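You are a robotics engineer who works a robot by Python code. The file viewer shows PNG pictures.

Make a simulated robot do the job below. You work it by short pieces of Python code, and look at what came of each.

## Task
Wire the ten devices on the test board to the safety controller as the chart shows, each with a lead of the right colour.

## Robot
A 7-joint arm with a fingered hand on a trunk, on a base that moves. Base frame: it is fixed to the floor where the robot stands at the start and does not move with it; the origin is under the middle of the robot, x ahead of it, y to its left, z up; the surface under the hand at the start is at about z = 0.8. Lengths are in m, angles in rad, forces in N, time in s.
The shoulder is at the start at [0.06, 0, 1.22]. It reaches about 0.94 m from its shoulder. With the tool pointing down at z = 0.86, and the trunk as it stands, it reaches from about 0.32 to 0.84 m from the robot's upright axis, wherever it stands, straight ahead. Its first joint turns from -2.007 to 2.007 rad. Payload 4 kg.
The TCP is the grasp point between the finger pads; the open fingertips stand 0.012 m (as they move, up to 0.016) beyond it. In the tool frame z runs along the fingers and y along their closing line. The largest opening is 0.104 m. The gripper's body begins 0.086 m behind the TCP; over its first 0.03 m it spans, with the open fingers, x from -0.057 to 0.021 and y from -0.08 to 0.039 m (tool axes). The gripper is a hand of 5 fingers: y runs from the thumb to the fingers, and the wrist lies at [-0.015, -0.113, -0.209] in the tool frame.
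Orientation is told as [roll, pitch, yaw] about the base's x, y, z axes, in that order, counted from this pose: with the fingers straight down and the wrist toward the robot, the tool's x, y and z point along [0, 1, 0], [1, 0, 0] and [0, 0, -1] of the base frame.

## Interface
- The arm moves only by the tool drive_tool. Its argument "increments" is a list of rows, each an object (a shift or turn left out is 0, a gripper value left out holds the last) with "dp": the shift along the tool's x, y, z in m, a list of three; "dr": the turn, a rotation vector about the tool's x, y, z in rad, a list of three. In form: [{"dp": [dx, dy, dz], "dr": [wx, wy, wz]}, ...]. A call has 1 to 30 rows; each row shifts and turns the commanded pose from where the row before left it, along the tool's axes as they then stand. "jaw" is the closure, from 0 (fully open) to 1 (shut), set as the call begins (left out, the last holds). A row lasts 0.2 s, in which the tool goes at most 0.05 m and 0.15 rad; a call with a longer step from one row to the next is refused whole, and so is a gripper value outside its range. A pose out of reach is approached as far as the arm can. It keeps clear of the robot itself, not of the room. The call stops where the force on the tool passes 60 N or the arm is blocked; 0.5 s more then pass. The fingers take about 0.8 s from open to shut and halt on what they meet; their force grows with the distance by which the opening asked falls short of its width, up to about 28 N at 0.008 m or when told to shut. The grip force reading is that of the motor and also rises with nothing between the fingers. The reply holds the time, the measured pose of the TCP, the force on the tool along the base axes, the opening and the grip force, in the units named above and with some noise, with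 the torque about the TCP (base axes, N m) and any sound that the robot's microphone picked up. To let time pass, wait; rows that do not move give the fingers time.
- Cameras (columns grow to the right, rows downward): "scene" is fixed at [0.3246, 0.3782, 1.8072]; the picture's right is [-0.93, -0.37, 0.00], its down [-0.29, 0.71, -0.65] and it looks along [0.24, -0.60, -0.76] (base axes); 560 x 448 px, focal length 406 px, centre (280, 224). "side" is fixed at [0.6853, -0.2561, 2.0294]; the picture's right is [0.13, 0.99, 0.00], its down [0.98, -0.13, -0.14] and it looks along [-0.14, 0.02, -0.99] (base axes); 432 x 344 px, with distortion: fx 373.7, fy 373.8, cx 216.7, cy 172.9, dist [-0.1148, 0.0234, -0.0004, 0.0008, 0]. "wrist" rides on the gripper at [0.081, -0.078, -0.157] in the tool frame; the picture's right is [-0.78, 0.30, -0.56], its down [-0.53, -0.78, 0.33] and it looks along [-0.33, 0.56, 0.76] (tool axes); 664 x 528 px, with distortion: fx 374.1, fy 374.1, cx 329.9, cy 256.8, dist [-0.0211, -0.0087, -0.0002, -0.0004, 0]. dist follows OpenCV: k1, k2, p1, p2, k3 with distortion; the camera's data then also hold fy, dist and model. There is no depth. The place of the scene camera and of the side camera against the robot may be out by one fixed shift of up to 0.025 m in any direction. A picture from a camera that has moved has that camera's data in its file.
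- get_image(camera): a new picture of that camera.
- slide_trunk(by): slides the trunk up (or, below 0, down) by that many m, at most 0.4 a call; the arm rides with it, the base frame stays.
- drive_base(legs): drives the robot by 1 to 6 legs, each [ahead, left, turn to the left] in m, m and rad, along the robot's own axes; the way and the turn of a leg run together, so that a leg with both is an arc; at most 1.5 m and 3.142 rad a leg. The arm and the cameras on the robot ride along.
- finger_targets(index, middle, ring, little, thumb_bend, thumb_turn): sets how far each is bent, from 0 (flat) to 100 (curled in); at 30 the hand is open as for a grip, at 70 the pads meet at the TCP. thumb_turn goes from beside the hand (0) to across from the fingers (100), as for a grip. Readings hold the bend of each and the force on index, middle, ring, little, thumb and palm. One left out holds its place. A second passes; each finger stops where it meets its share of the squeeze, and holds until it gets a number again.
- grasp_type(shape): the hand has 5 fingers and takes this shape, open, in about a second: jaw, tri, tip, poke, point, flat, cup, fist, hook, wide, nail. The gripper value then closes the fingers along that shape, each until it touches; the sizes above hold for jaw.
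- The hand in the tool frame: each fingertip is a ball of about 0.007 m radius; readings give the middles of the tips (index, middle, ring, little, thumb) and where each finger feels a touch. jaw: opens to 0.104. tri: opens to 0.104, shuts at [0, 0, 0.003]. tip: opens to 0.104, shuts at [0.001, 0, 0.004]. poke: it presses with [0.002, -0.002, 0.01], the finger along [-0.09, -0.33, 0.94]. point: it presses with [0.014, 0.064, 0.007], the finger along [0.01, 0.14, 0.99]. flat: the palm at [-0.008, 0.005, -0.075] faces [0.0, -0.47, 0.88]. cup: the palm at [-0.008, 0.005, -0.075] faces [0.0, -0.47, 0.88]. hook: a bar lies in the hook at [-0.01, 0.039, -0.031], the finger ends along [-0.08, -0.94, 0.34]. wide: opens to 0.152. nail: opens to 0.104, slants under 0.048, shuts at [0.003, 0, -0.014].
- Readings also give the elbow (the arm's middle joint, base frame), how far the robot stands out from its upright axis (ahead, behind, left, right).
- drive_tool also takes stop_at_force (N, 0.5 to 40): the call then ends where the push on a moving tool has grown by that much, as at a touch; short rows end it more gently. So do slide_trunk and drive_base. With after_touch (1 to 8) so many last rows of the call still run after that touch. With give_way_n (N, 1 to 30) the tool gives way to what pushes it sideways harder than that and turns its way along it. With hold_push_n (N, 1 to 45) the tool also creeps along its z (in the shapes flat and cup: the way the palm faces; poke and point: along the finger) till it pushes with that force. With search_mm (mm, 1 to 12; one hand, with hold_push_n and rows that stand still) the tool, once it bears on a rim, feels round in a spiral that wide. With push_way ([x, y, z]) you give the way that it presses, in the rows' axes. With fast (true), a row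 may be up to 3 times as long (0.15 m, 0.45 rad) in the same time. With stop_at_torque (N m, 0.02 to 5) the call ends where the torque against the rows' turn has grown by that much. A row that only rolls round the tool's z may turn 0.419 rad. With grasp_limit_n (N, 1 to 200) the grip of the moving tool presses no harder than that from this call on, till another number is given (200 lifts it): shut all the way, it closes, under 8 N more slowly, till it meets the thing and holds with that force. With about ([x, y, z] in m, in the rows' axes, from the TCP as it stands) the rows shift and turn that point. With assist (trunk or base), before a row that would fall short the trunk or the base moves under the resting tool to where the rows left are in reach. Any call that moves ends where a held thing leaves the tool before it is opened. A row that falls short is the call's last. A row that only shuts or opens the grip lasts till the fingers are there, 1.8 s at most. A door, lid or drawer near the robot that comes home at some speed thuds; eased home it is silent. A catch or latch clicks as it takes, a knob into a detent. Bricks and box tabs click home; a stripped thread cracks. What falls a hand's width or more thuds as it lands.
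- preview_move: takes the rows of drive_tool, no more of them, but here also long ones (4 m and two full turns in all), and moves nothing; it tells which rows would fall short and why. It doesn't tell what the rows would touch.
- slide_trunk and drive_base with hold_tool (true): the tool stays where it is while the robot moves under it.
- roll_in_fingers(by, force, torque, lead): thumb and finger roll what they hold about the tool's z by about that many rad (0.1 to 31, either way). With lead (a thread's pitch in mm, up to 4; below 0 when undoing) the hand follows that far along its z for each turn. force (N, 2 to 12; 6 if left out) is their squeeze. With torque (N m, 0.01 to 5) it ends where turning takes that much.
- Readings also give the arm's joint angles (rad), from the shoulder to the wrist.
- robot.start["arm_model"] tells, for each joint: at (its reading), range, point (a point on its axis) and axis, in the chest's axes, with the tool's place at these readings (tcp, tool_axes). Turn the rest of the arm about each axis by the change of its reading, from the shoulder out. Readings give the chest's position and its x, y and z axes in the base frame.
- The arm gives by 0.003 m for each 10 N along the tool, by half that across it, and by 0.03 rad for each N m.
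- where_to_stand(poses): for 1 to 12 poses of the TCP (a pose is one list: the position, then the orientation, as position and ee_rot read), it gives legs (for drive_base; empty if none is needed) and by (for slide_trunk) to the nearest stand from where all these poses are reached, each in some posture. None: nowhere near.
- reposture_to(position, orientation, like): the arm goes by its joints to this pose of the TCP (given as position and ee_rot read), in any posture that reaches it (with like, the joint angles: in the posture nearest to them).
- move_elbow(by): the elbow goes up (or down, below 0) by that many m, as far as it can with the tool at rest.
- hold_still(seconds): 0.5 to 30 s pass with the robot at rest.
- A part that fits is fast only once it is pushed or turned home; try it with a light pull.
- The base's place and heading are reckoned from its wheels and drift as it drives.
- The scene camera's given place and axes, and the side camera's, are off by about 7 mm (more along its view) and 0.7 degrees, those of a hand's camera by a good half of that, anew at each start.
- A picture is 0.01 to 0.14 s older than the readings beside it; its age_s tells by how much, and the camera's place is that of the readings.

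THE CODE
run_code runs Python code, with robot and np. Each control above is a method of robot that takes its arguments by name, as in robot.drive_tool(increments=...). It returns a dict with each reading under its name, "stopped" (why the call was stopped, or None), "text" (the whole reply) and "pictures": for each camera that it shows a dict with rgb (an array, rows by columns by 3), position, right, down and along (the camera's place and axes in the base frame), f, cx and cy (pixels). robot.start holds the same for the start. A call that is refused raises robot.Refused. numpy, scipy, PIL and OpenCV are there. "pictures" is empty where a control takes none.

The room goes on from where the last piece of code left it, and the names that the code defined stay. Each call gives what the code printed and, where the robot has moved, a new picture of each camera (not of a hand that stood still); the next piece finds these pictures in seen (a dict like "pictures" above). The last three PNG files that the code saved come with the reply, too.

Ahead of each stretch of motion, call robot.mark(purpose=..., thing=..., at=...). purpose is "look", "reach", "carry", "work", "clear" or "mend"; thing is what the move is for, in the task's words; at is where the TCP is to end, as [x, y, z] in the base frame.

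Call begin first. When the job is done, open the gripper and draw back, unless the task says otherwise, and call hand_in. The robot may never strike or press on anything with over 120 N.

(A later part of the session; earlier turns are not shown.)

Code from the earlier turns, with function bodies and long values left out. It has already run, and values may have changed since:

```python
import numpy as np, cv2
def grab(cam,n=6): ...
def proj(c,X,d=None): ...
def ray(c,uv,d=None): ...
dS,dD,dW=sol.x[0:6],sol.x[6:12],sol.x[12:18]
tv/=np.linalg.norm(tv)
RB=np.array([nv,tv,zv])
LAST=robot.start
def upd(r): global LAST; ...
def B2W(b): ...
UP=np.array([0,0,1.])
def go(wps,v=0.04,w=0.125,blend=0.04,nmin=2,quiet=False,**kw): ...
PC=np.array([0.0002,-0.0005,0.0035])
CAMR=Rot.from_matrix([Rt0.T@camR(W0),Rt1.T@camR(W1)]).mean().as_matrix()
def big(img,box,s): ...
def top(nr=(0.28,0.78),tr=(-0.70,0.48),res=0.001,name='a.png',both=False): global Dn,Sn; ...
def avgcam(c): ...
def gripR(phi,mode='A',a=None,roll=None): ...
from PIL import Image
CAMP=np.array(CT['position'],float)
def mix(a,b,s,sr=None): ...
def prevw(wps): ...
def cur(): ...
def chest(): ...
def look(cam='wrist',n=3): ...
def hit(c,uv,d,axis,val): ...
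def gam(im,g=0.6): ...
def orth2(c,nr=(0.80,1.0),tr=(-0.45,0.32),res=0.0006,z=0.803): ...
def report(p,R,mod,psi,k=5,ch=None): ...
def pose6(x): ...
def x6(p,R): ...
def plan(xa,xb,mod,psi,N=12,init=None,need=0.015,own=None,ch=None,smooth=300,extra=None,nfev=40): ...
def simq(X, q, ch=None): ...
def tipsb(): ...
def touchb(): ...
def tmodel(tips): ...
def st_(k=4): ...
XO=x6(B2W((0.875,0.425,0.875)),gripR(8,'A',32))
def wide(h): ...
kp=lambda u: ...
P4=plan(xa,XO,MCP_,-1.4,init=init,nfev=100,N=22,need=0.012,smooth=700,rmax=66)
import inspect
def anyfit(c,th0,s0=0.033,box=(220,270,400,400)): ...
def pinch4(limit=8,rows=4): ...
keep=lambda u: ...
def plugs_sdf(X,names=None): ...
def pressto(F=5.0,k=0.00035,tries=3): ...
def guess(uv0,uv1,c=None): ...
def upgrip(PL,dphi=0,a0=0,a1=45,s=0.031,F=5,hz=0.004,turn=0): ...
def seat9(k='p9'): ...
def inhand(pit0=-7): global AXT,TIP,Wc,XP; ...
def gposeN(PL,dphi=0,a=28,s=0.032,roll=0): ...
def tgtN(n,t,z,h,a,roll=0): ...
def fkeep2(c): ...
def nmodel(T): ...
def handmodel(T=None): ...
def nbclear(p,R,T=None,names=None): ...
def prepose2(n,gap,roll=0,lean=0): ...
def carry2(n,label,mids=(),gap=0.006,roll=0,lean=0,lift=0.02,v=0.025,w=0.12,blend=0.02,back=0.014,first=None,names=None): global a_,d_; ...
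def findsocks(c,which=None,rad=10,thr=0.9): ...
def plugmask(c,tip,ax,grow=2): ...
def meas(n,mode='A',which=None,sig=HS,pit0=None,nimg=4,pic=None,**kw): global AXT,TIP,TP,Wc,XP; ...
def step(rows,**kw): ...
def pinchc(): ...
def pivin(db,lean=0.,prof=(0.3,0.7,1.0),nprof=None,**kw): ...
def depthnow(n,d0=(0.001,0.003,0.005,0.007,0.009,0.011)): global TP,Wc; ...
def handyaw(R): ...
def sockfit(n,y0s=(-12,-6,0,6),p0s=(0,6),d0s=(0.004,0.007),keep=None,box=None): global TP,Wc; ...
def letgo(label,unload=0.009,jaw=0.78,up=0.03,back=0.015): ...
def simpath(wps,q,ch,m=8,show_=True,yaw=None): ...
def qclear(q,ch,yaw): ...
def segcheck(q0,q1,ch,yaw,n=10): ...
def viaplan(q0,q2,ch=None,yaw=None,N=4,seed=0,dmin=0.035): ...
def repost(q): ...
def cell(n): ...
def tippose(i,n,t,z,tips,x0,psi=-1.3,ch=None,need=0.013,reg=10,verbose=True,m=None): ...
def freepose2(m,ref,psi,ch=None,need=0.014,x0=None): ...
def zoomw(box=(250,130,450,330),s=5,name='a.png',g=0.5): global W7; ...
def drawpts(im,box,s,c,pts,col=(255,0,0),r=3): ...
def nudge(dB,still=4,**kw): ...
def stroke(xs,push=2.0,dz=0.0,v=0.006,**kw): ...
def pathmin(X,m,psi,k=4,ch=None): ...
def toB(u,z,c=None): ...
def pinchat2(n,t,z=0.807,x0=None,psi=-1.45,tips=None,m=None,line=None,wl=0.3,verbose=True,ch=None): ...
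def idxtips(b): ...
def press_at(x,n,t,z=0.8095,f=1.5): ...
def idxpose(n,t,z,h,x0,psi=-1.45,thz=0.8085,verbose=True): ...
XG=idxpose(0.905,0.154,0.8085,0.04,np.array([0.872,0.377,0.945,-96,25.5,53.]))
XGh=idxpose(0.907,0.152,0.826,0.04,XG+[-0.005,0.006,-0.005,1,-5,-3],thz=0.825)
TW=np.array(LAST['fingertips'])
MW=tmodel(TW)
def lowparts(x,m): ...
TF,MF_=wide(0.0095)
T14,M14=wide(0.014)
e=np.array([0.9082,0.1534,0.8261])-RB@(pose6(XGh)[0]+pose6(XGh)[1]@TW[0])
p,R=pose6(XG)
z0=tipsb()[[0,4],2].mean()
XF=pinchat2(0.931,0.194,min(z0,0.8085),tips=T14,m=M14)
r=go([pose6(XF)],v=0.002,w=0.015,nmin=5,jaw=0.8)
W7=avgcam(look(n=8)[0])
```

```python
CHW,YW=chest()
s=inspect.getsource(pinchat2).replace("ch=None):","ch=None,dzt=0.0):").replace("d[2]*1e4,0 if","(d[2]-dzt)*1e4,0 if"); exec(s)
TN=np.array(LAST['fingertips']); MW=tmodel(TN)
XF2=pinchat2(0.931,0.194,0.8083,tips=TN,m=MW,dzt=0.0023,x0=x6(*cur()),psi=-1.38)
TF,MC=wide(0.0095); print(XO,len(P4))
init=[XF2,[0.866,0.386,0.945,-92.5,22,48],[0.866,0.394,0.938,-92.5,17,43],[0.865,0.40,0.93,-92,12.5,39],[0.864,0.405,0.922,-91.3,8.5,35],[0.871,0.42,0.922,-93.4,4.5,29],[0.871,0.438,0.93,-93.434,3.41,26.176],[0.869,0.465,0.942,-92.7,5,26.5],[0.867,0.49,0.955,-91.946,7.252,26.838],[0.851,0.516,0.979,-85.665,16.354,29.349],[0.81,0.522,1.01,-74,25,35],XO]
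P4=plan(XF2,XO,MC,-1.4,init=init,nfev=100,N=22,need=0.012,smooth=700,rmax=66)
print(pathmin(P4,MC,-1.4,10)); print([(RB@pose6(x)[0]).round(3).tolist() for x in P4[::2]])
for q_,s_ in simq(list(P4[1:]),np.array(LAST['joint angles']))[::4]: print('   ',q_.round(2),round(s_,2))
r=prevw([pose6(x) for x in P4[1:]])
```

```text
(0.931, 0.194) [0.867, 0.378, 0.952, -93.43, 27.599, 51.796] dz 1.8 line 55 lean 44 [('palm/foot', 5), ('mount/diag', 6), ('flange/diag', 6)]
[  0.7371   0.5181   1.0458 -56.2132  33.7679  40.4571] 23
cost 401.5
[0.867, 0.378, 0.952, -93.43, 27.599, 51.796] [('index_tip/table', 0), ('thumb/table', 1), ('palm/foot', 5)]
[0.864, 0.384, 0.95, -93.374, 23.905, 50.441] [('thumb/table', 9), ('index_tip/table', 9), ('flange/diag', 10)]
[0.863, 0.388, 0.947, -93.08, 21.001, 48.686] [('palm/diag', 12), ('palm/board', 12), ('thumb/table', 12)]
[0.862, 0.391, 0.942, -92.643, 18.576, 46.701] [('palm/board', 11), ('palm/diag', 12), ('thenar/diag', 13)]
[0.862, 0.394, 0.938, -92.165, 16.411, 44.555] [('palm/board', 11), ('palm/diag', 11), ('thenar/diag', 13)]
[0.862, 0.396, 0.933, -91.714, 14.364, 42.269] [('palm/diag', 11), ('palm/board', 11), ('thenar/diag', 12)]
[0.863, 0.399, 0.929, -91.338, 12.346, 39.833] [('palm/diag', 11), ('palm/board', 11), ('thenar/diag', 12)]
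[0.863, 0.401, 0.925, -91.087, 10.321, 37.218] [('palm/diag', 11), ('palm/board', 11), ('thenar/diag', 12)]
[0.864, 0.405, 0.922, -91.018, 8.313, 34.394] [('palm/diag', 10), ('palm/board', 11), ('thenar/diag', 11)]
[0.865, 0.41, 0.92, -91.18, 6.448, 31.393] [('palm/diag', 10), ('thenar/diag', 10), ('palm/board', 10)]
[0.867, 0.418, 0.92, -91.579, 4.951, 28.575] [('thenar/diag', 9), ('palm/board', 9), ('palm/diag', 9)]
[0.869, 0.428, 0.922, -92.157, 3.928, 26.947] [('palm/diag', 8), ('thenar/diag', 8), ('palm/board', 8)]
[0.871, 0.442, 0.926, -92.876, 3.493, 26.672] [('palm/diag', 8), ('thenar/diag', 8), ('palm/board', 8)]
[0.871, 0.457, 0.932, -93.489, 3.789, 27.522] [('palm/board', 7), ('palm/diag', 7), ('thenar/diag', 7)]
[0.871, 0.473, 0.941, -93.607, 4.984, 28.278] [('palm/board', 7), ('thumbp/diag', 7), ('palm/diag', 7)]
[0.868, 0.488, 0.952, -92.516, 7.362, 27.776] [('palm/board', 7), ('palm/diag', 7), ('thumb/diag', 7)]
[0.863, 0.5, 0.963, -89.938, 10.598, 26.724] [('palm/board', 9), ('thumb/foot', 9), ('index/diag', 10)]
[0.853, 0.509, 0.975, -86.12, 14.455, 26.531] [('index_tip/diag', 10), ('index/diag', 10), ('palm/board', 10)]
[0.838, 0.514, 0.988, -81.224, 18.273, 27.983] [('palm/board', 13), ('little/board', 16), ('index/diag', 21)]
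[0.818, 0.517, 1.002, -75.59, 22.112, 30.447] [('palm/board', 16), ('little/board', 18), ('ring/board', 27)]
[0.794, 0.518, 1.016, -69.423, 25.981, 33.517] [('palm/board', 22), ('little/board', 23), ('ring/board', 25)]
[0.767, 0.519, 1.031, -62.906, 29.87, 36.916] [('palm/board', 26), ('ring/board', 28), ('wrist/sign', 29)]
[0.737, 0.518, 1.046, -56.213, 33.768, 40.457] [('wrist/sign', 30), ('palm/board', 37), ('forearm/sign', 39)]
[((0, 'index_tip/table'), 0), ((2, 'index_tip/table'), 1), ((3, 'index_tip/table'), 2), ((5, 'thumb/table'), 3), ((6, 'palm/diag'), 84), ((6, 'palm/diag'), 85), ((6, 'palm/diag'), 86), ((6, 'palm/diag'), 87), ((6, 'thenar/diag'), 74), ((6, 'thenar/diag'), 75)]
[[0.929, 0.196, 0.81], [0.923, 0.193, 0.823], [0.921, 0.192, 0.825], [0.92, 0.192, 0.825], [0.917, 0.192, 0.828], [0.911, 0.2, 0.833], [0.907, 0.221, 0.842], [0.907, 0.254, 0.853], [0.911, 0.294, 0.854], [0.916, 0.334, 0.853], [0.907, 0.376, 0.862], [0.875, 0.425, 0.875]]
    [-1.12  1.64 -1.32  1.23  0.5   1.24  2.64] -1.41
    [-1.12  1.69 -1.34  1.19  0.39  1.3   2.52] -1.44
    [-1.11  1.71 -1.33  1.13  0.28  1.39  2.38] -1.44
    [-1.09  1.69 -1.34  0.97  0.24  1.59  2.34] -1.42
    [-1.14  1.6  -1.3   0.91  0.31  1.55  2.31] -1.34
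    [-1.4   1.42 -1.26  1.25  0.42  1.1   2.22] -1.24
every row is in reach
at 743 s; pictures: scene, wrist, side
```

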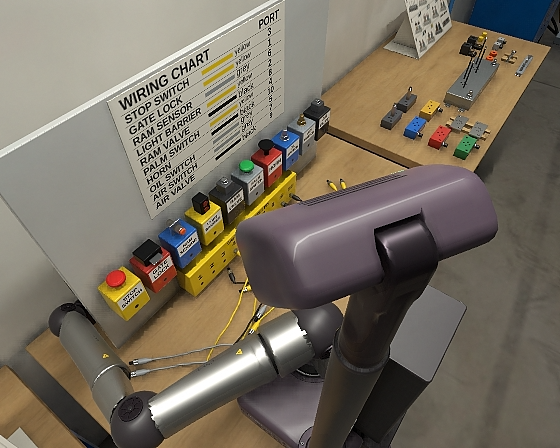

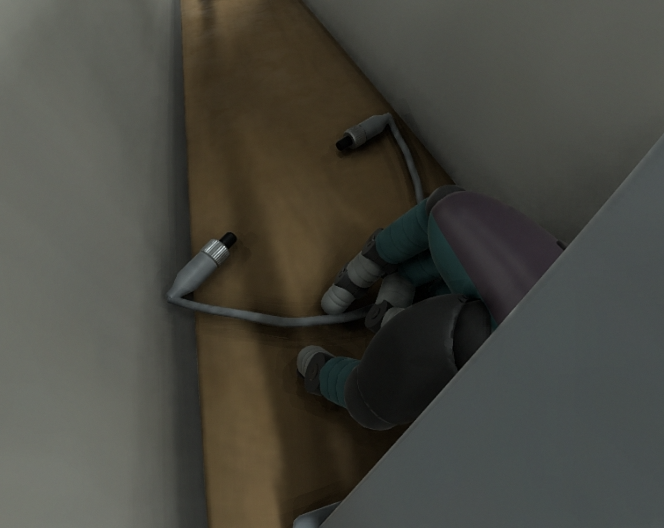

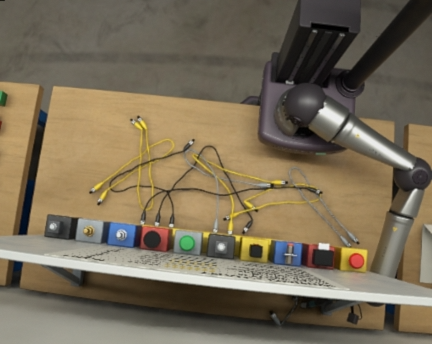

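```python
r=go([pose6(XF2)],v=0.003,w=0.02,quiet=True); print(r['stopped'],r['finger forces'],tipsb()[[0,4]].tolist(),r['ft_force'])
r=upd(robot.drive_tool(increments=[dict(dp=[0,0,0])]*2,jaw=0.968,grasp_limit_n=6)); print('gap',r['finger_gap'],'grip',r['grip_force'],r['finger forces'],r['stopped'],tipsb()[[0,4]].tolist(),r['t'])
Wg=avgcam(look(n=2)[0])
robot.mark(purpose='carry',thing='grey lead from behind the board',at=[float(x) for x in pose6(XO)[0]])
r=go([pose6(x) for x in P4[1:4]],v=0.008,w=0.05,blend=0.004,quiet=True); print('gap',r['finger_gap'],'grip',r['grip_force'],r['finger forces'],r['stopped'],r['t'])
Wg2=avgcam(look(n=2)[0])
if not r['stopped'] and r['finger_gap']>0.0036:
    r=go([pose6(x) for x in P4[4:]],v=0.014,w=0.085,blend=0.006,stop_at_force=7); st_(); print('gap',r['finger_gap'],'grip',r['grip_force'])
W7=avgcam(look(n=3)[0])
Image.fromarray(np.hstack([gam(big(c['rgb'],(200,220,440,440),2),0.5) for c in (Wg,Wg2,W7)])).save('a.png')
```

```text
None [0.5, 0.0, 0.0, 0.0, 4.8, 0.1] [[0.9207, 0.1787, 0.8076], [0.9416, 0.2087, 0.8093]] [0.8, -1.4, 5.3]
gap 0.0149 grip 6.1 [0.0, 0.0, 0.0, 0.1, 1.8, 0.0] None [[0.925, 0.1887, 0.8088], [0.9349, 0.2032, 0.8099]] 745.5
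gap 0.011 grip 3.0 [0.0, 0.1, 0.1, 0.0, 0.0, 0.0] None 747.2
rows 24 err mm [ 32.5 -54.3 -14. ] deg 15.81
TCP(board) [0.9075 0.3707 0.861 ] {'t': 756.4, 'stopped': 'stopped in row 19: the held thing left the tool; the commanded pose is now the measured one', 'ft_force': [-0.5, 0.4, -1.1], 'finger_gap': 0.0053, 'grip_force': 4.5, 'joint angles': [-1.306, 1.473, -1.267, 1.138, 0.36, 1.244, 2.257]}
x [0.8, 0.519, 1.013, -71.175, 24.827, 32.361] psi -1.26 chest z 1.061 [('palm/board', 20), ('little/board', 21), ('ring/board', 24), ('wrist/sign', 29)] F [-0.6  0.3 -1.1] ff [0.0, 0.0, 0.0, 0.1, 0.0, 0.1]
gap 0.0053 grip 4.5
at 756 s; pictures: scene, wrist, side, a.png
```

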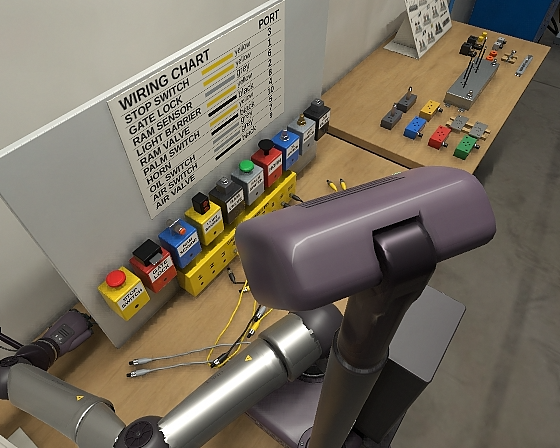

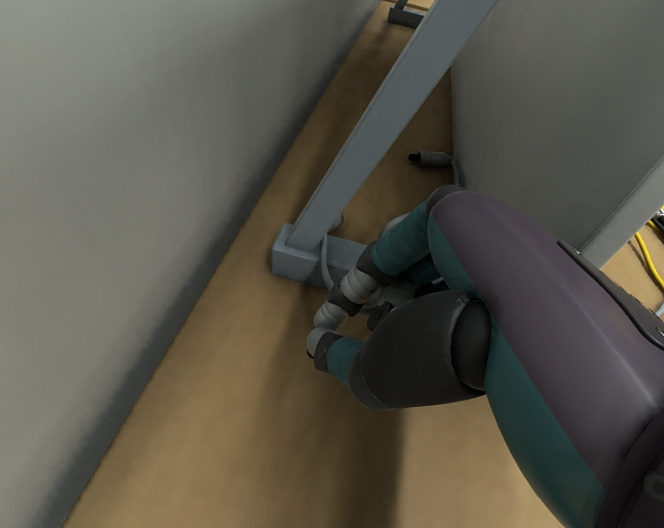

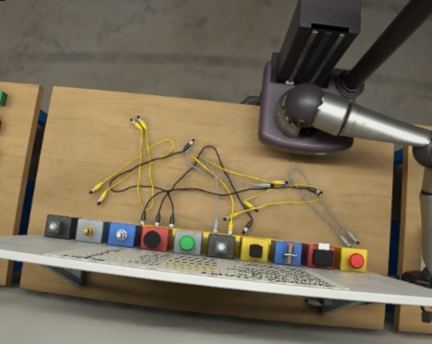

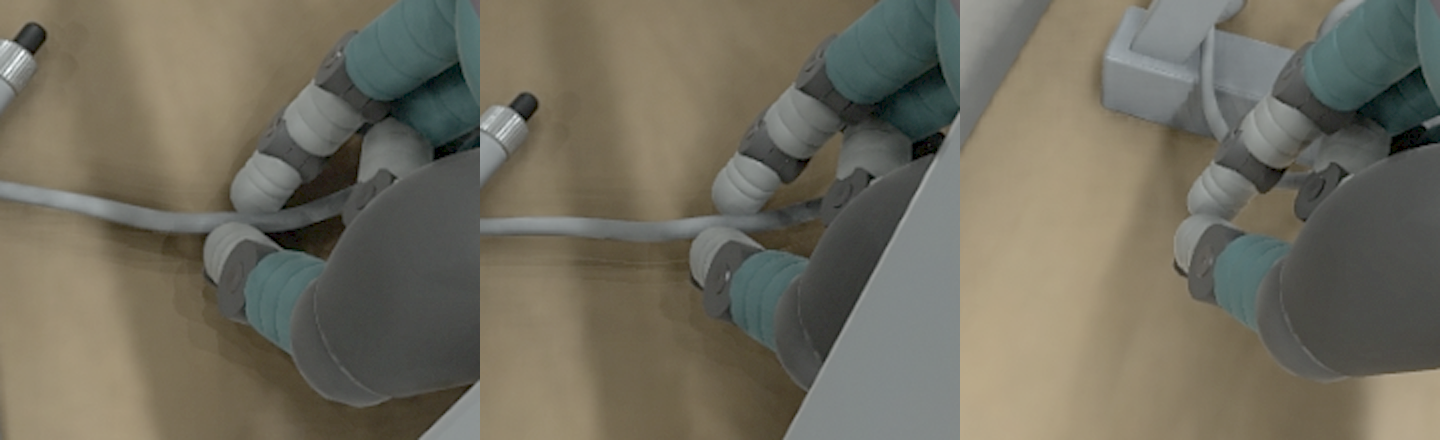

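```python
W7=avgcam(look(n=8)[0]); Image.fromarray(gam(big(W7['rgb'],(240,120,500,400),4),0.5)).save('a.png')
Sn=grab('scene',8); Image.fromarray(gam(big(Sn['rgb'],(0,270,150,420),6),0.7)).save('b.png')
top(nr=(0.85,1.02),tr=(0.0,0.50),res=0.0005,name='c.png')
```

```text
at 756 s; pictures: a.png, b.png, c.png
```

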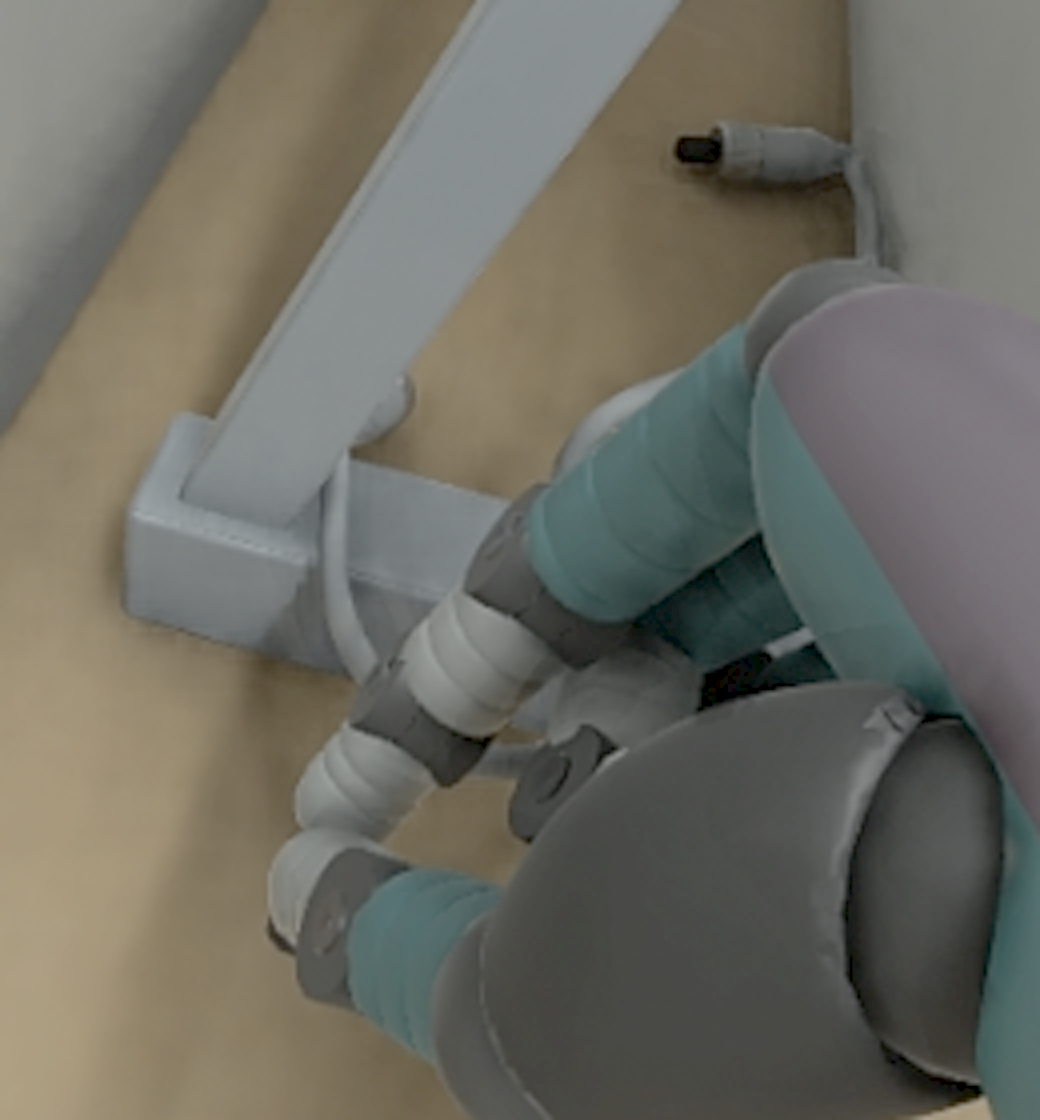

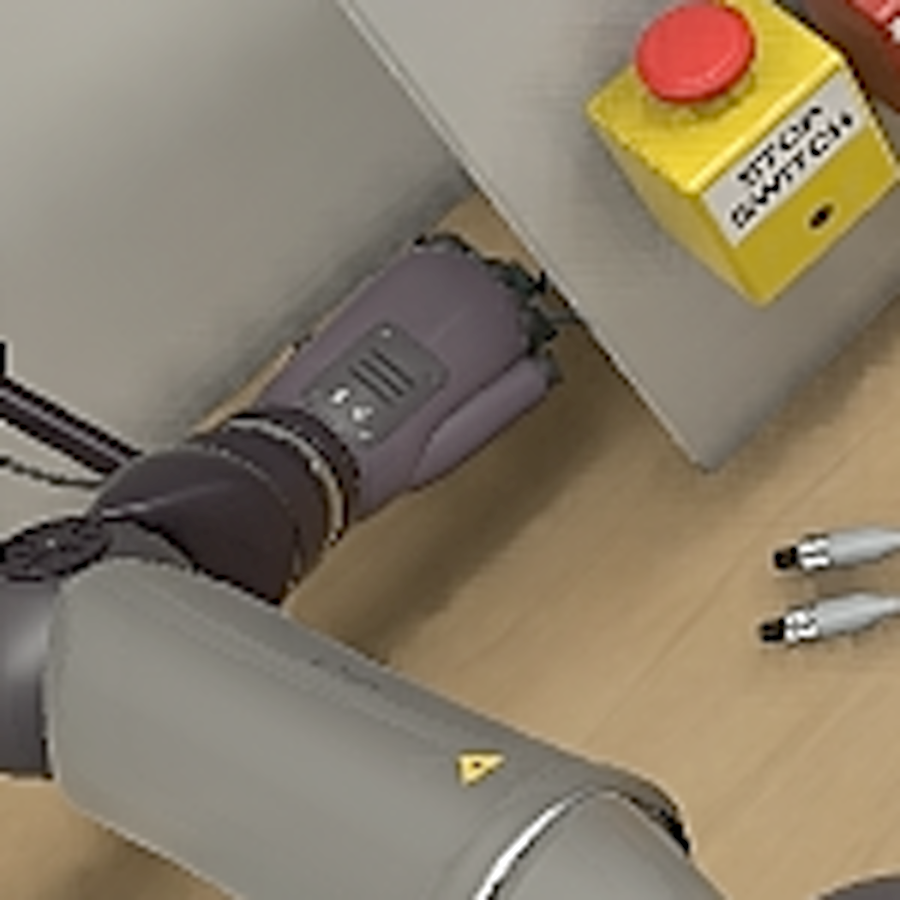

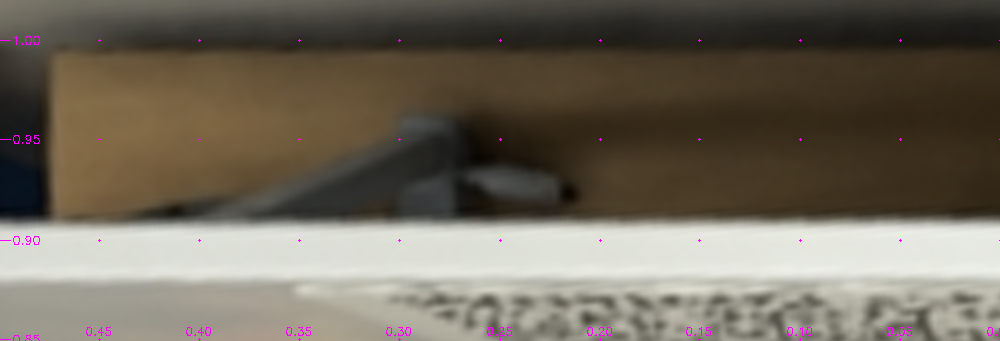

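```python
robot.mark(purpose='mend',thing='grey lead behind the board',at=[float(x) for x in B2W((0.89,0.35,0.815))])
CHW,YW=chest(); T,m=wide(0.03); R=gripR(20,'A',20); p=B2W((0.885,0.415,0.875)); print(x6(p,R).round(3),pathmin([x6(*cur()),x6(p,R)],m,-1.2))
r=go([(p,R)],v=0.012,w=0.07,jaw=0.56,stop_at_force=6); st_()
W8=W7; W7=avgcam(look(n=8)[0]); Image.fromarray(gam(big(W7['rgb'],(160,0,560,440),2),0.5)).save('a.png'); Image.fromarray(orth2(W7,nr=(0.78,1.0),tr=(0.05,0.45),res=0.0004,z=0.81)).save('b.png')
```

```text
[  0.767   0.49    1.068 -52.2    38.248  26.676] [((20, 'palm/board'), 0), ((20, 'palm/board'), 1), ((22, 'palm/board'), 2), ((25, 'palm/board'), 3)]
rows 9 err mm [ 0.2 -1.5  0.5] deg 0.18
TCP(board) [0.8852 0.4135 0.8755] {'t': 759.1, 'stopped': None, 'ft_force': [-0.4, -0.5, -0.2], 'finger_gap': 0.0456, 'grip_force': 0.1, 'joint angles': [-1.375, 1.225, -1.136, 1.363, 0.396, 0.93, 1.861]}
x [0.767, 0.488, 1.069, -52.257, 38.419, 26.664] psi -1.02 chest z 1.061 [('palm/board', 23), ('little/board', 25), ('ring/board', 32), ('middle/board', 46)] F [-0.3 -0.6 -0.2] ff [0.0, 0.0, 0.1, 0.0, 0.0, 0.0]
at 759 s; pictures: scene, wrist, side, a.png, b.png
```

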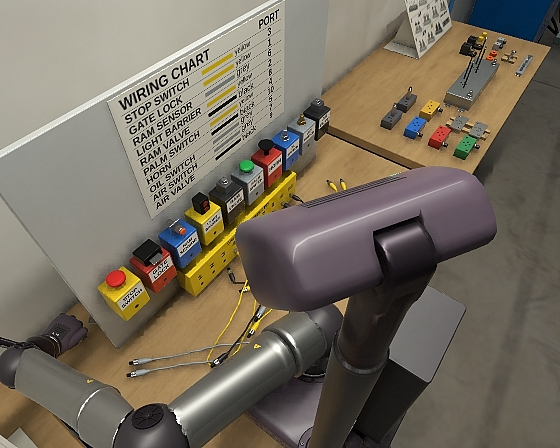

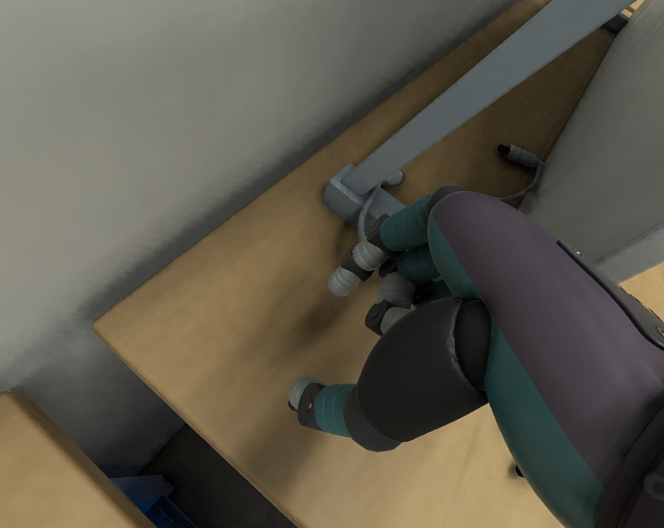

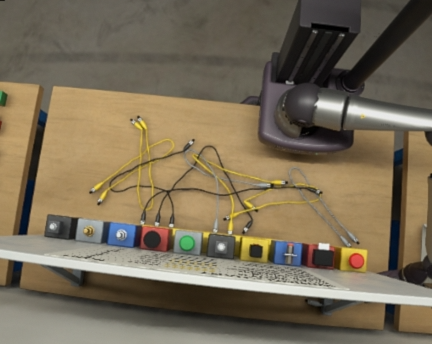

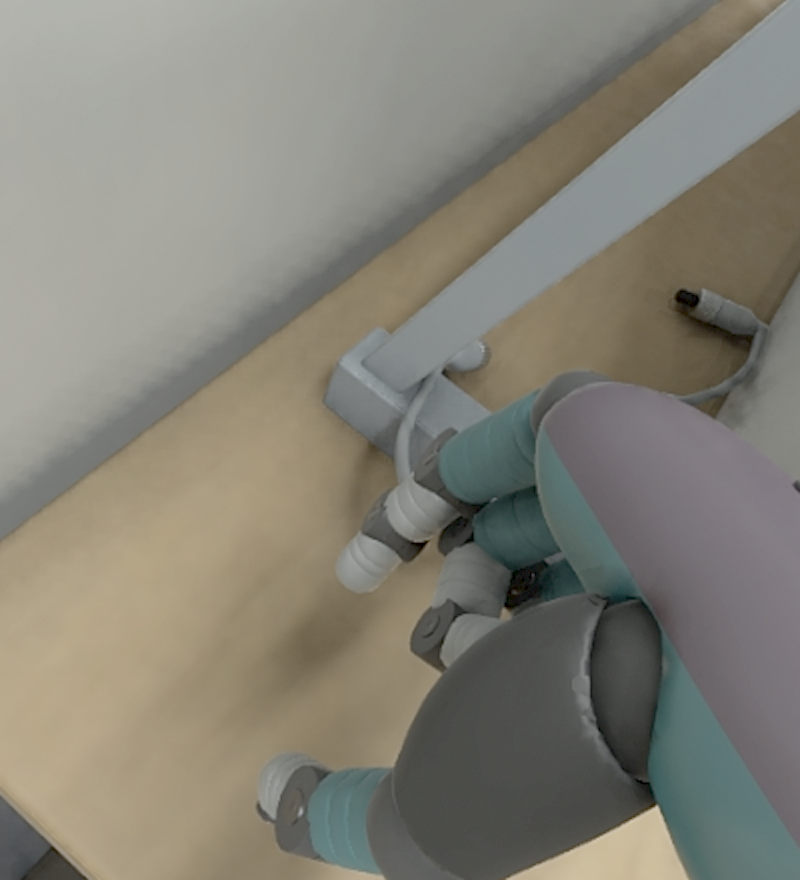

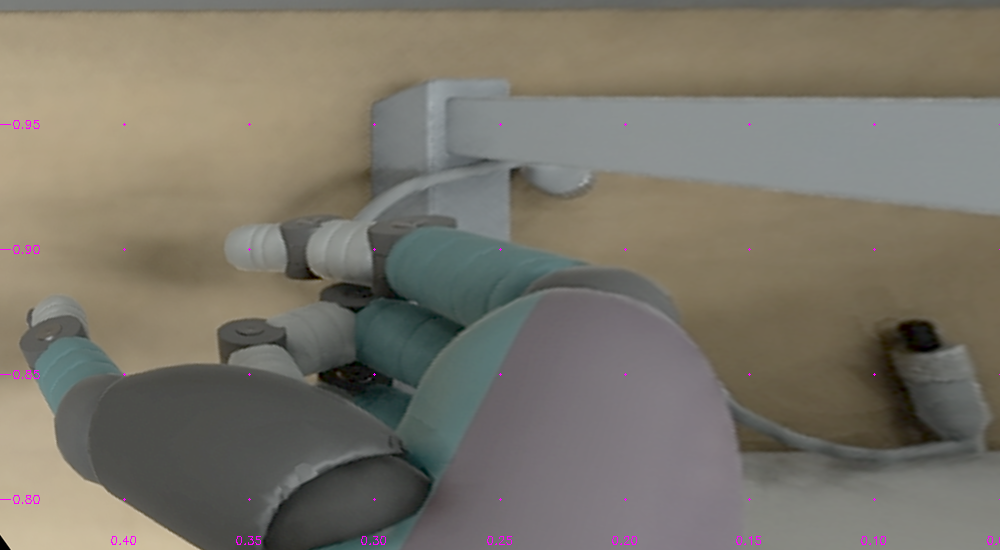

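```python
def curve_tri(cA,uA,cB,uB,dA=None,dB=None):
    dA=dW if dA is None else dA; dB=dW if dB is None else dB
    uB=np.array(uB,float); s=np.linspace(0,len(uB)-1,60); UB=np.c_[np.interp(s,range(len(uB)),uB[:,0]),np.interp(s,range(len(uB)),uB[:,1])]; out=[]
    for u in uA:
        o,v=ray(cA,u,dA); X=o+v*np.linspace(0.1,0.45,700)[:,None]; P=proj(cB,X,dB); D=np.linalg.norm(P[:,None]-UB[None],axis=2); i,j=np.unravel_index(D.argmin(),D.shape); out.append(RB@X[i]); print(u,(RB@X[i]).round(4),'res %.1f'%D.min(),'j',j)
    return np.array(out)
LP=curve_tri(W8,[(324.5,238),(323.5,252),(324.5,268),(327,280),(331,288)],W7,[(380,184),(373,192),(366,204),(362,220),(361.5,238)])
for z in (0.805,0.815,0.825): print(z,hit(W8,(362,310),dW,2,z),hit(W8,(374,310),dW,2,z))
pts=B2W(np.array([0,0,0]))+np.array([B2W(x) for x in ((0.92,0.30,0.833),(0.905,0.33,0.825),(0.88,0.338,0.82),(0.86,0.32,0.825),(0.855,0.29,0.834))])
T,m=wide(0.03)
for h,a,c in ((-50,10,(0.85,0.41,0.87)),(-40,10,(0.85,0.41,0.87)),(-55,20,(0.86,0.40,0.865)),(-30,5,(0.845,0.42,0.88)),(-50,5,(0.86,0.39,0.86))):
    R=gripR(h,'A',a); p=B2W(c); cam=dict(W7); cam.update(position=p+R@CAMP,right=R@CAMR[:,0],down=R@CAMR[:,1],along=R@CAMR[:,2])
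    print(h,a,c,x6(p,R).round(3),proj(cam,pts,dW).round(0).tolist(),report(p,R,m,-1.1,3))
```

```text
(324.5, 238) [0.928  0.2822 0.8387] res 0.2 j 11
(323.5, 252) [0.9252 0.2977 0.8405] res 0.2 j 26
(324.5, 268) [0.9218 0.3029 0.8311] res 0.3 j 40
(327, 280) [0.9181 0.3047 0.8219] res 0.3 j 49
(331, 288) [0.9138 0.3126 0.8243] res 0.6 j 55
0.805 [0.888 0.308 0.805] [0.88  0.305 0.805]
0.815 [0.889 0.316 0.815] [0.881 0.313 0.815]
0.825 [0.89  0.324 0.825] [0.883 0.321 0.825]
-50 10 (0.85, 0.41, 0.87) [   0.902    0.52     1.075 -130.093   40.654   14.094] [[102.0, 215.0], [151.0, 261.0], [199.0, 263.0], [220.0, 225.0], [210.0, 177.0]] [('index/board', 34), ('index_tip/board', 36), ('cam/wall', 40)]
-40 10 (0.85, 0.41, 0.87) [   0.882    0.528    1.075 -120.093   40.654   14.094] [[135.0, 191.0], [172.0, 241.0], [217.0, 251.0], [242.0, 219.0], [241.0, 172.0]] [('index/board', 29), ('index_tip/board', 32), ('wrist/sign', 33)]
-55 20 (0.86, 0.4, 0.865) [   0.902    0.534    1.058 -127.2     38.248   26.676] [[129.0, 258.0], [180.0, 293.0], [226.0, 288.0], [240.0, 248.0], [224.0, 203.0]] [('index_tip/board', 32), ('index/board', 32), ('wrist/sign', 41)]
-30 5 (0.845, 0.42, 0.88) [   0.872    0.533    1.088 -114.341   41.332    7.529] [[154.0, 156.0], [179.0, 209.0], [218.0, 227.0], [249.0, 203.0], [256.0, 160.0]] [('wrist/sign', 23), ('forearm/sign', 32), ('index/board', 33)]
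-50 5 (0.86, 0.39, 0.86) [   0.924    0.487    1.068 -134.341   41.332    7.529] [[131.0, 223.0], [181.0, 273.0], [228.0, 275.0], [249.0, 235.0], [241.0, 183.0]] [('index/board', 15), ('index_tip/board', 19), ('cam/wall', 20)]
at 759 s; pictures: none, as the robot has not moved
```

```python
T,m=wide(0.02); R=gripR(-25,'A',10); p=B2W((0.866,0.39,0.865)); cam=dict(W7); cam.update(position=p+R@CAMP,right=R@CAMR[:,0],down=R@CAMR[:,1],along=R@CAMR[:,2])
print(x6(p,R).round(3),proj(cam,np.array([B2W(x) for x in ((0.914,0.313,0.82),(0.89,0.32,0.82),(0.86,0.31,0.82))]),dW).round(0).tolist(),pathmin([x6(*cur()),x6(p,R)],m,-1.05))
for q_,s_ in simq([x6(*mix(cur(),(p,R),0.5)),x6(p,R)],np.array(LAST['joint angles'])): print(q_.round(2),round(s_,2))
r=go([(p,R)],v=0.012,w=0.1,jaw=0.75,stop_at_force=6); st_()
W9=W7; W7=avgcam(look(n=8)[0]); Image.fromarray(gam(big(W7['rgb'],(140,60,480,400),3),0.5)).save('a.png'); Image.fromarray(orth2(W7,nr=(0.78,1.0),tr=(0.05,0.45),res=0.0004,z=0.82)).save('b.png')
```

```text
[   0.867    0.512    1.07  -105.093   40.654   14.094] [[218.0, 226.0], [256.0, 240.0], [299.0, 232.0]] [((23, 'palm/board'), 0), ((24, 'palm/board'), 3), ((26, 'palm/board'), 1), ((27, 'palm/board'), 2)]
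[-1.24  1.3  -1.14  1.12  0.45  1.35  2.11] -1.07
[-1.07  1.35 -1.11  0.87  0.53  1.71  2.38] -1.07
rows 10 err mm [0.9 0.2 1.1] deg 0.42
TCP(board) [0.8669 0.3902 0.8661] {'t': 761.6, 'stopped': None, 'ft_force': [-0.3, 0.1, -0.4], 'finger_gap': 0.0261, 'grip_force': 0.1, 'joint angles': [-1.075, 1.344, -1.094, 0.878, 0.515, 1.698, 2.395]}
x [0.866, 0.514, 1.07, -104.726, 40.408, 14.531] psi -1.02 chest z 1.061 [('palm/board', 25), ('middle/board', 26), ('index/board', 27), ('ring/board', 33)] F [-0.3  0.  -0.4] ff [0.0, 0.1, 0.1, 0.0, 0.0, 0.0]
at 762 s; pictures: scene, wrist, side, a.png, b.png
```

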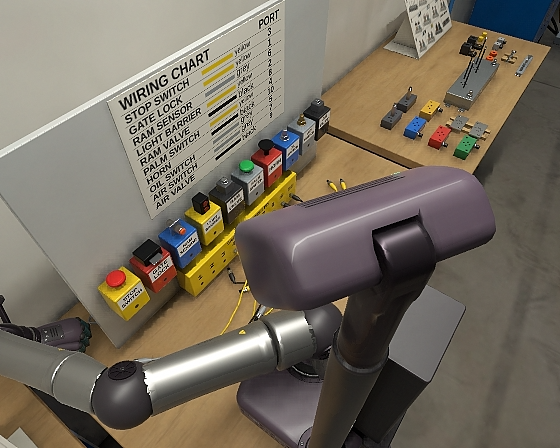

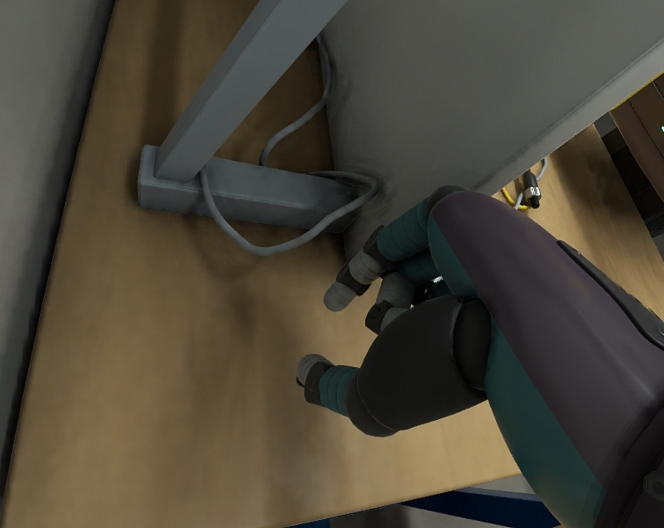

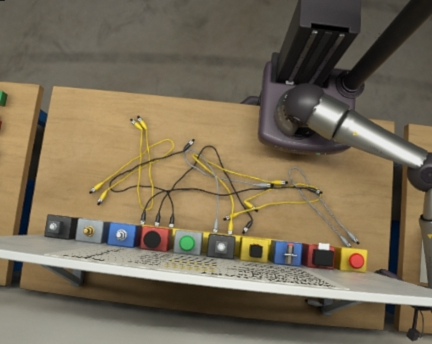

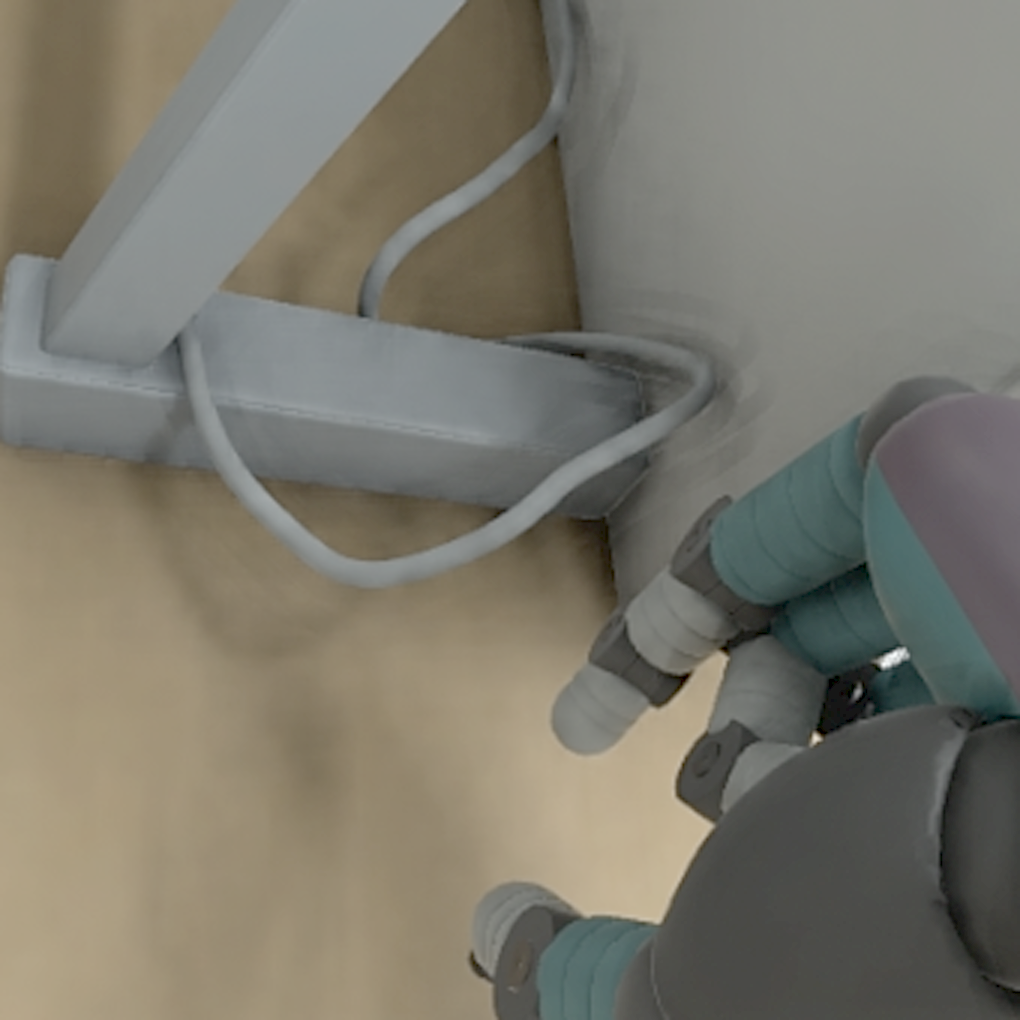

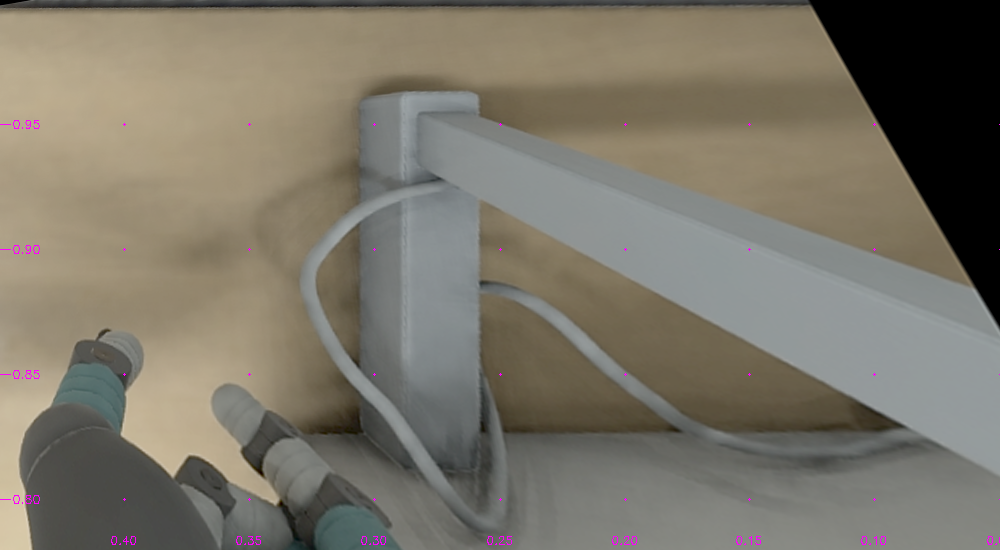

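```python
CHW,YW=chest()
UC=[(140+x/3,60+y/3) for x,y in ((190,335),(200,400),(228,465),(275,520),(320,555),(370,574),(430,563),(490,538),(540,503),(570,472),(640,435),(690,405),(708,375))]
LP=curve_tri(W8,[(323.5,252),(324.5,268),(327,280),(331,288),(361,310.5),(374,310)],W7,UC)
LP2=curve_tri(W9,[(366,204),(362,220),(361.5,238)],W7,UC)
print(RB@W7['position'],RB@W8['position'])
```

```text
(323.5, 252) [0.9255 0.2949 0.8377] res 0.8 j 3
(324.5, 268) [0.9183 0.3535 0.8865] res 0.2 j 15
(327, 280) [0.9178 0.3106 0.8288] res 0.8 j 10
(331, 288) [0.9143 0.2947 0.8028] res 0.6 j 10
(361, 310.5) [0.8925 0.3362 0.8402] res 1.2 j 24
(374, 310) [0.8857 0.3381 0.8465] res 0.7 j 28
(366, 204) [0.9252 0.2983 0.8378] res 0.3 j 4
(362, 220) [0.9076 0.3694 0.9053] res 0.2 j 26
(361.5, 238) [0.9096 0.3276 0.8396] res 0.1 j 15
[0.9453 0.4384 1.0355] [0.9076 0.4789 1.0209]
at 762 s; pictures: none, as the robot has not moved
```

```python
TW,MW=wide(0.0155)
for h,a in ((-10,5),(-10,15),(-20,10),(-20,20),(-30,15),(0,5)):
    R=gripR(h,'A',a); p=B2W((0.896,0.336,0.829))-R@PC; print(h,a,x6(p,R).round(3),((p+TW[[0,4]]@R.T)@RB.T).round(3).tolist(),report(p,R,MW,-1.05,5))
```

```text
-10 5 [  0.882   0.451   1.041 -94.341  41.332   7.529] [[0.893, 0.32, 0.828], [0.898, 0.351, 0.83]] [('index_tip/foot', 10), ('index/foot', 10), ('palm/board', 11), ('cam/wall', 11), ('palm/diag', 12)]
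-10 15 [  0.847   0.457   1.032 -86.027  39.618  20.493] [[0.893, 0.32, 0.828], [0.898, 0.351, 0.829]] [('palm/board', -2), ('little/board', 3), ('index_tip/foot', 10), ('index/foot', 10), ('ring/board', 19)]
-20 10 [   0.885    0.458    1.037 -100.093   40.654   14.094] [[0.89, 0.321, 0.828], [0.901, 0.351, 0.83]] [('palm/board', 6), ('little/board', 9), ('index_tip/foot', 11), ('index/foot', 11), ('cam/wall', 15)]
-20 20 [  0.852   0.47    1.025 -92.2    38.248  26.676] [[0.89, 0.321, 0.828], [0.901, 0.351, 0.829]] [('palm/board', -3), ('little/board', -1), ('ring/board', 11), ('index_tip/foot', 12), ('index/foot', 12)]
-30 15 [   0.891    0.467    1.032 -106.027   39.618   20.493] [[0.888, 0.322, 0.828], [0.903, 0.35, 0.829]] [('palm/board', 10), ('little/board', 11), ('index_tip/foot', 13), ('index/foot', 13), ('ring/board', 16)]
0 5 [  0.862   0.446   1.041 -84.341  41.332   7.529] [[0.896, 0.32, 0.828], [0.896, 0.351, 0.83]] [('palm/diag', 10), ('index_tip/foot', 10), ('index/foot', 10), ('index/diag', 12), ('palm/board', 12)]
at 762 s; pictures: none, as the robot has not moved
```

```python
R=gripR(-26,'A',10); g=B2W((0.897,0.336,0.829))-R@PC; hv=g+UP*0.034+tv*0.002
print(pathmin([x6(*cur()),x6(hv,R),x6(g,R)],MW,-1.05)); print([q.round(2) for q,_ in simq([x6(hv,R),x6(g,R)],np.array(LAST['joint angles']))])
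r=go([(hv,R)],v=0.012,w=0.1,jaw=0.8,stop_at_force=5); st_()
W10=W7; W7=avgcam(look(n=8)[0]); Image.fromarray(gam(big(W7['rgb'],(200,180,460,420),4),0.5)).save('a.png')
```

```text
[((9, 'cam/wall'), 5), ((9, 'cam/wall'), 6), ((9, 'cam/wall'), 7), ((9, 'cam/wall'), 8)]
[array([-0.99,  1.34, -1.11,  0.91,  0.5 ,  1.65,  2.31]), array([-0.98,  1.39, -1.08,  0.91,  0.52,  1.6 ,  2.33])]
rows 7 err mm [-0.8  1.  -2. ] deg 0.3
TCP(board) [0.8953 0.3389 0.8644] {'t': 764.5, 'stopped': None, 'ft_force': [-0.4, 0.1, -0.2], 'finger_gap': 0.0191, 'grip_force': 0.0, 'joint angles': [-0.998, 1.339, -1.115, 0.916, 0.51, 1.651, 2.307]}
x [0.899, 0.461, 1.069, -106.272, 40.573, 13.728] psi -1.04 chest z 1.061 [('cam/wall', 9), ('palm/board', 11), ('little/board', 13), ('mount/wall', 19)] F [-0.4 -0.  -0.2] ff [0.0, 0.1, 0.0, 0.1, 0.0, 0.1]
at 765 s; pictures: scene, wrist, side, a.png
```

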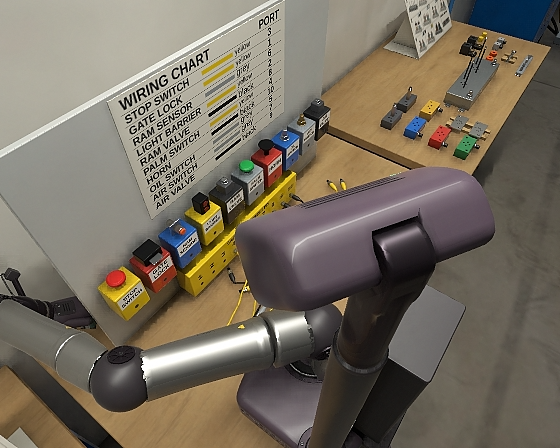

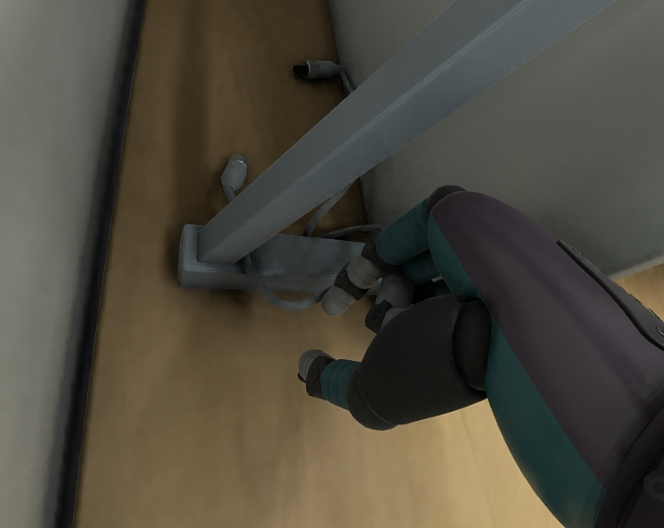

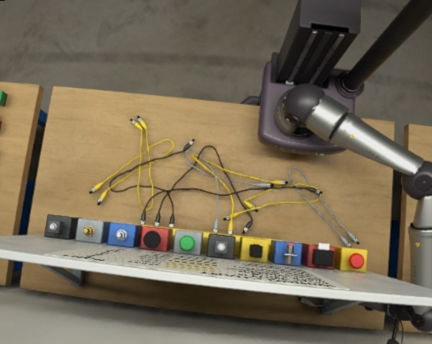

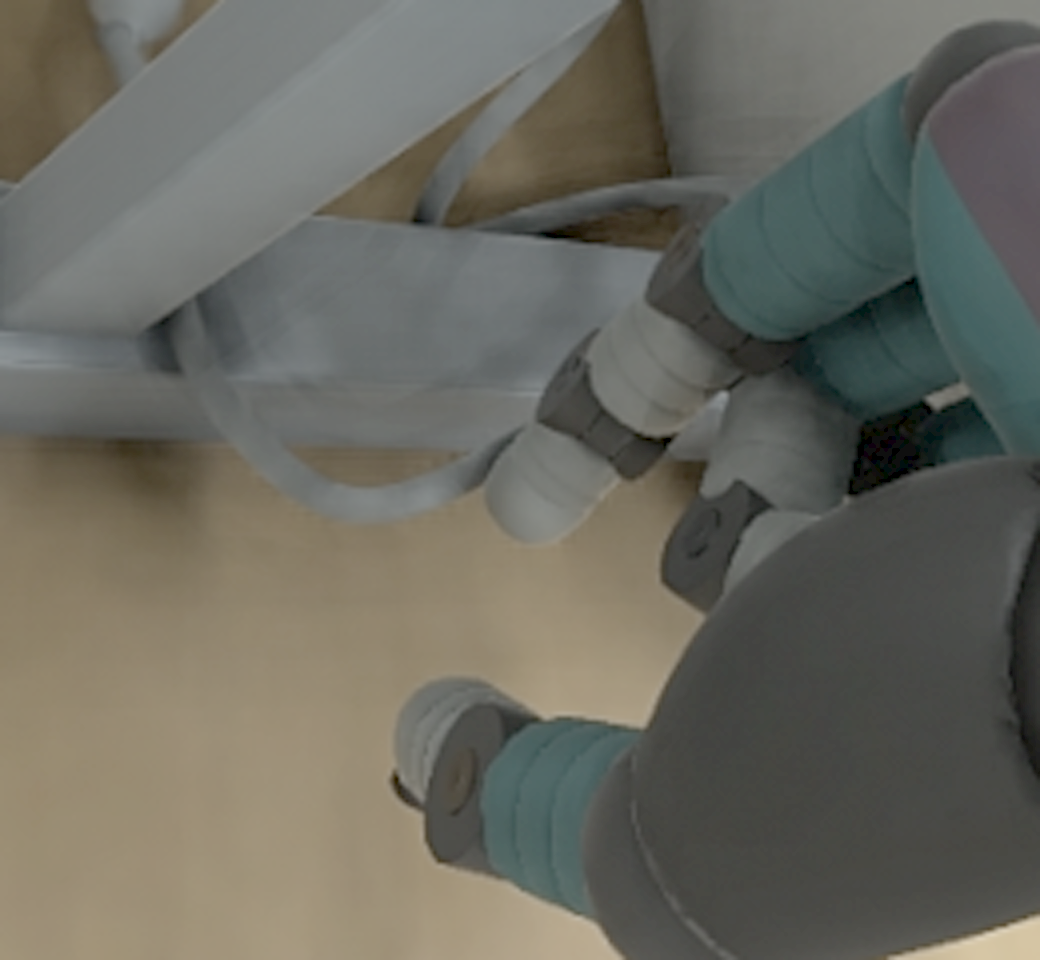

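```python
UD=[(200+x/4,180+y/4) for x,y in ((188,320),(203,372),(235,420),(275,462),(315,492),(355,505),(410,497),(455,480),(505,450))]
LP=curve_tri(W7,UD[3:],W10,UC); print(tipsb()[[0,4]])
```

```text
(268.75, 295.5) [0.9305 0.3275 0.8827] res 0.4 j 3
(278.75, 303.0) [0.933  0.3375 0.9028] res 0.4 j 1
(288.75, 306.25) [0.8703 0.2869 0.7425] res 1.1 j 23
(302.5, 304.25) [0.855  0.2826 0.7359] res 1.6 j 27
(313.75, 300.0) [0.8428 0.2775 0.7337] res 2.0 j 30
(326.25, 292.5) [0.8291 0.2696 0.7331] res 0.9 j 33
[[0.8885 0.3233 0.8604]
 [0.9037 0.3547 0.8612]]
at 765 s; pictures: none, as the robot has not moved
```

```python
def hz(c,u,z): o,v=ray(c,u,dW); return (RB@(o+v*(z-o[2])/v[2]))[:2]
ims=[]
for z in (0.825,0.835,0.845,0.855):
    im=np.full((500,400,3),255,np.uint8)
    for c,U,col in ((W10,UC,(255,0,0)),(W7,UD,(0,0,255)),(W8,[(324.5,238),(323.5,252),(324.5,268),(327,280),(331,288)],(0,160,0)),(W8,[(361,310.5),(374,310)],(0,160,0)),(W9,[(373,192),(366,204),(362,220),(361.5,238)],(200,120,0))):
        P=np.array([hz(c,u,z) for u in U]); px=np.c_[(0.36-P[:,1])/0.00025,(0.94-P[:,0])/0.00025].astype(np.int32); cv2.polylines(im,[px],False,col,1,cv2.LINE_AA)
    for t in (0.30,0.32,0.34): cv2.line(im,(int((0.36-t)/0.00025),0),(int((0.36-t)/0.00025),500),(210,210,210),1)
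    for n in (0.86,0.88,0.90,0.92): cv2.line(im,(0,int((0.94-n)/0.00025)),(400,int((0.94-n)/0.00025)),(210,210,210),1)
    cv2.putText(im,str(z),(5,20),0,0.6,(0,0,0),1); ims.append(im)
Image.fromarray(np.hstack(ims)).save('a.png')
```

```text
at 765 s; pictures: a.png
```

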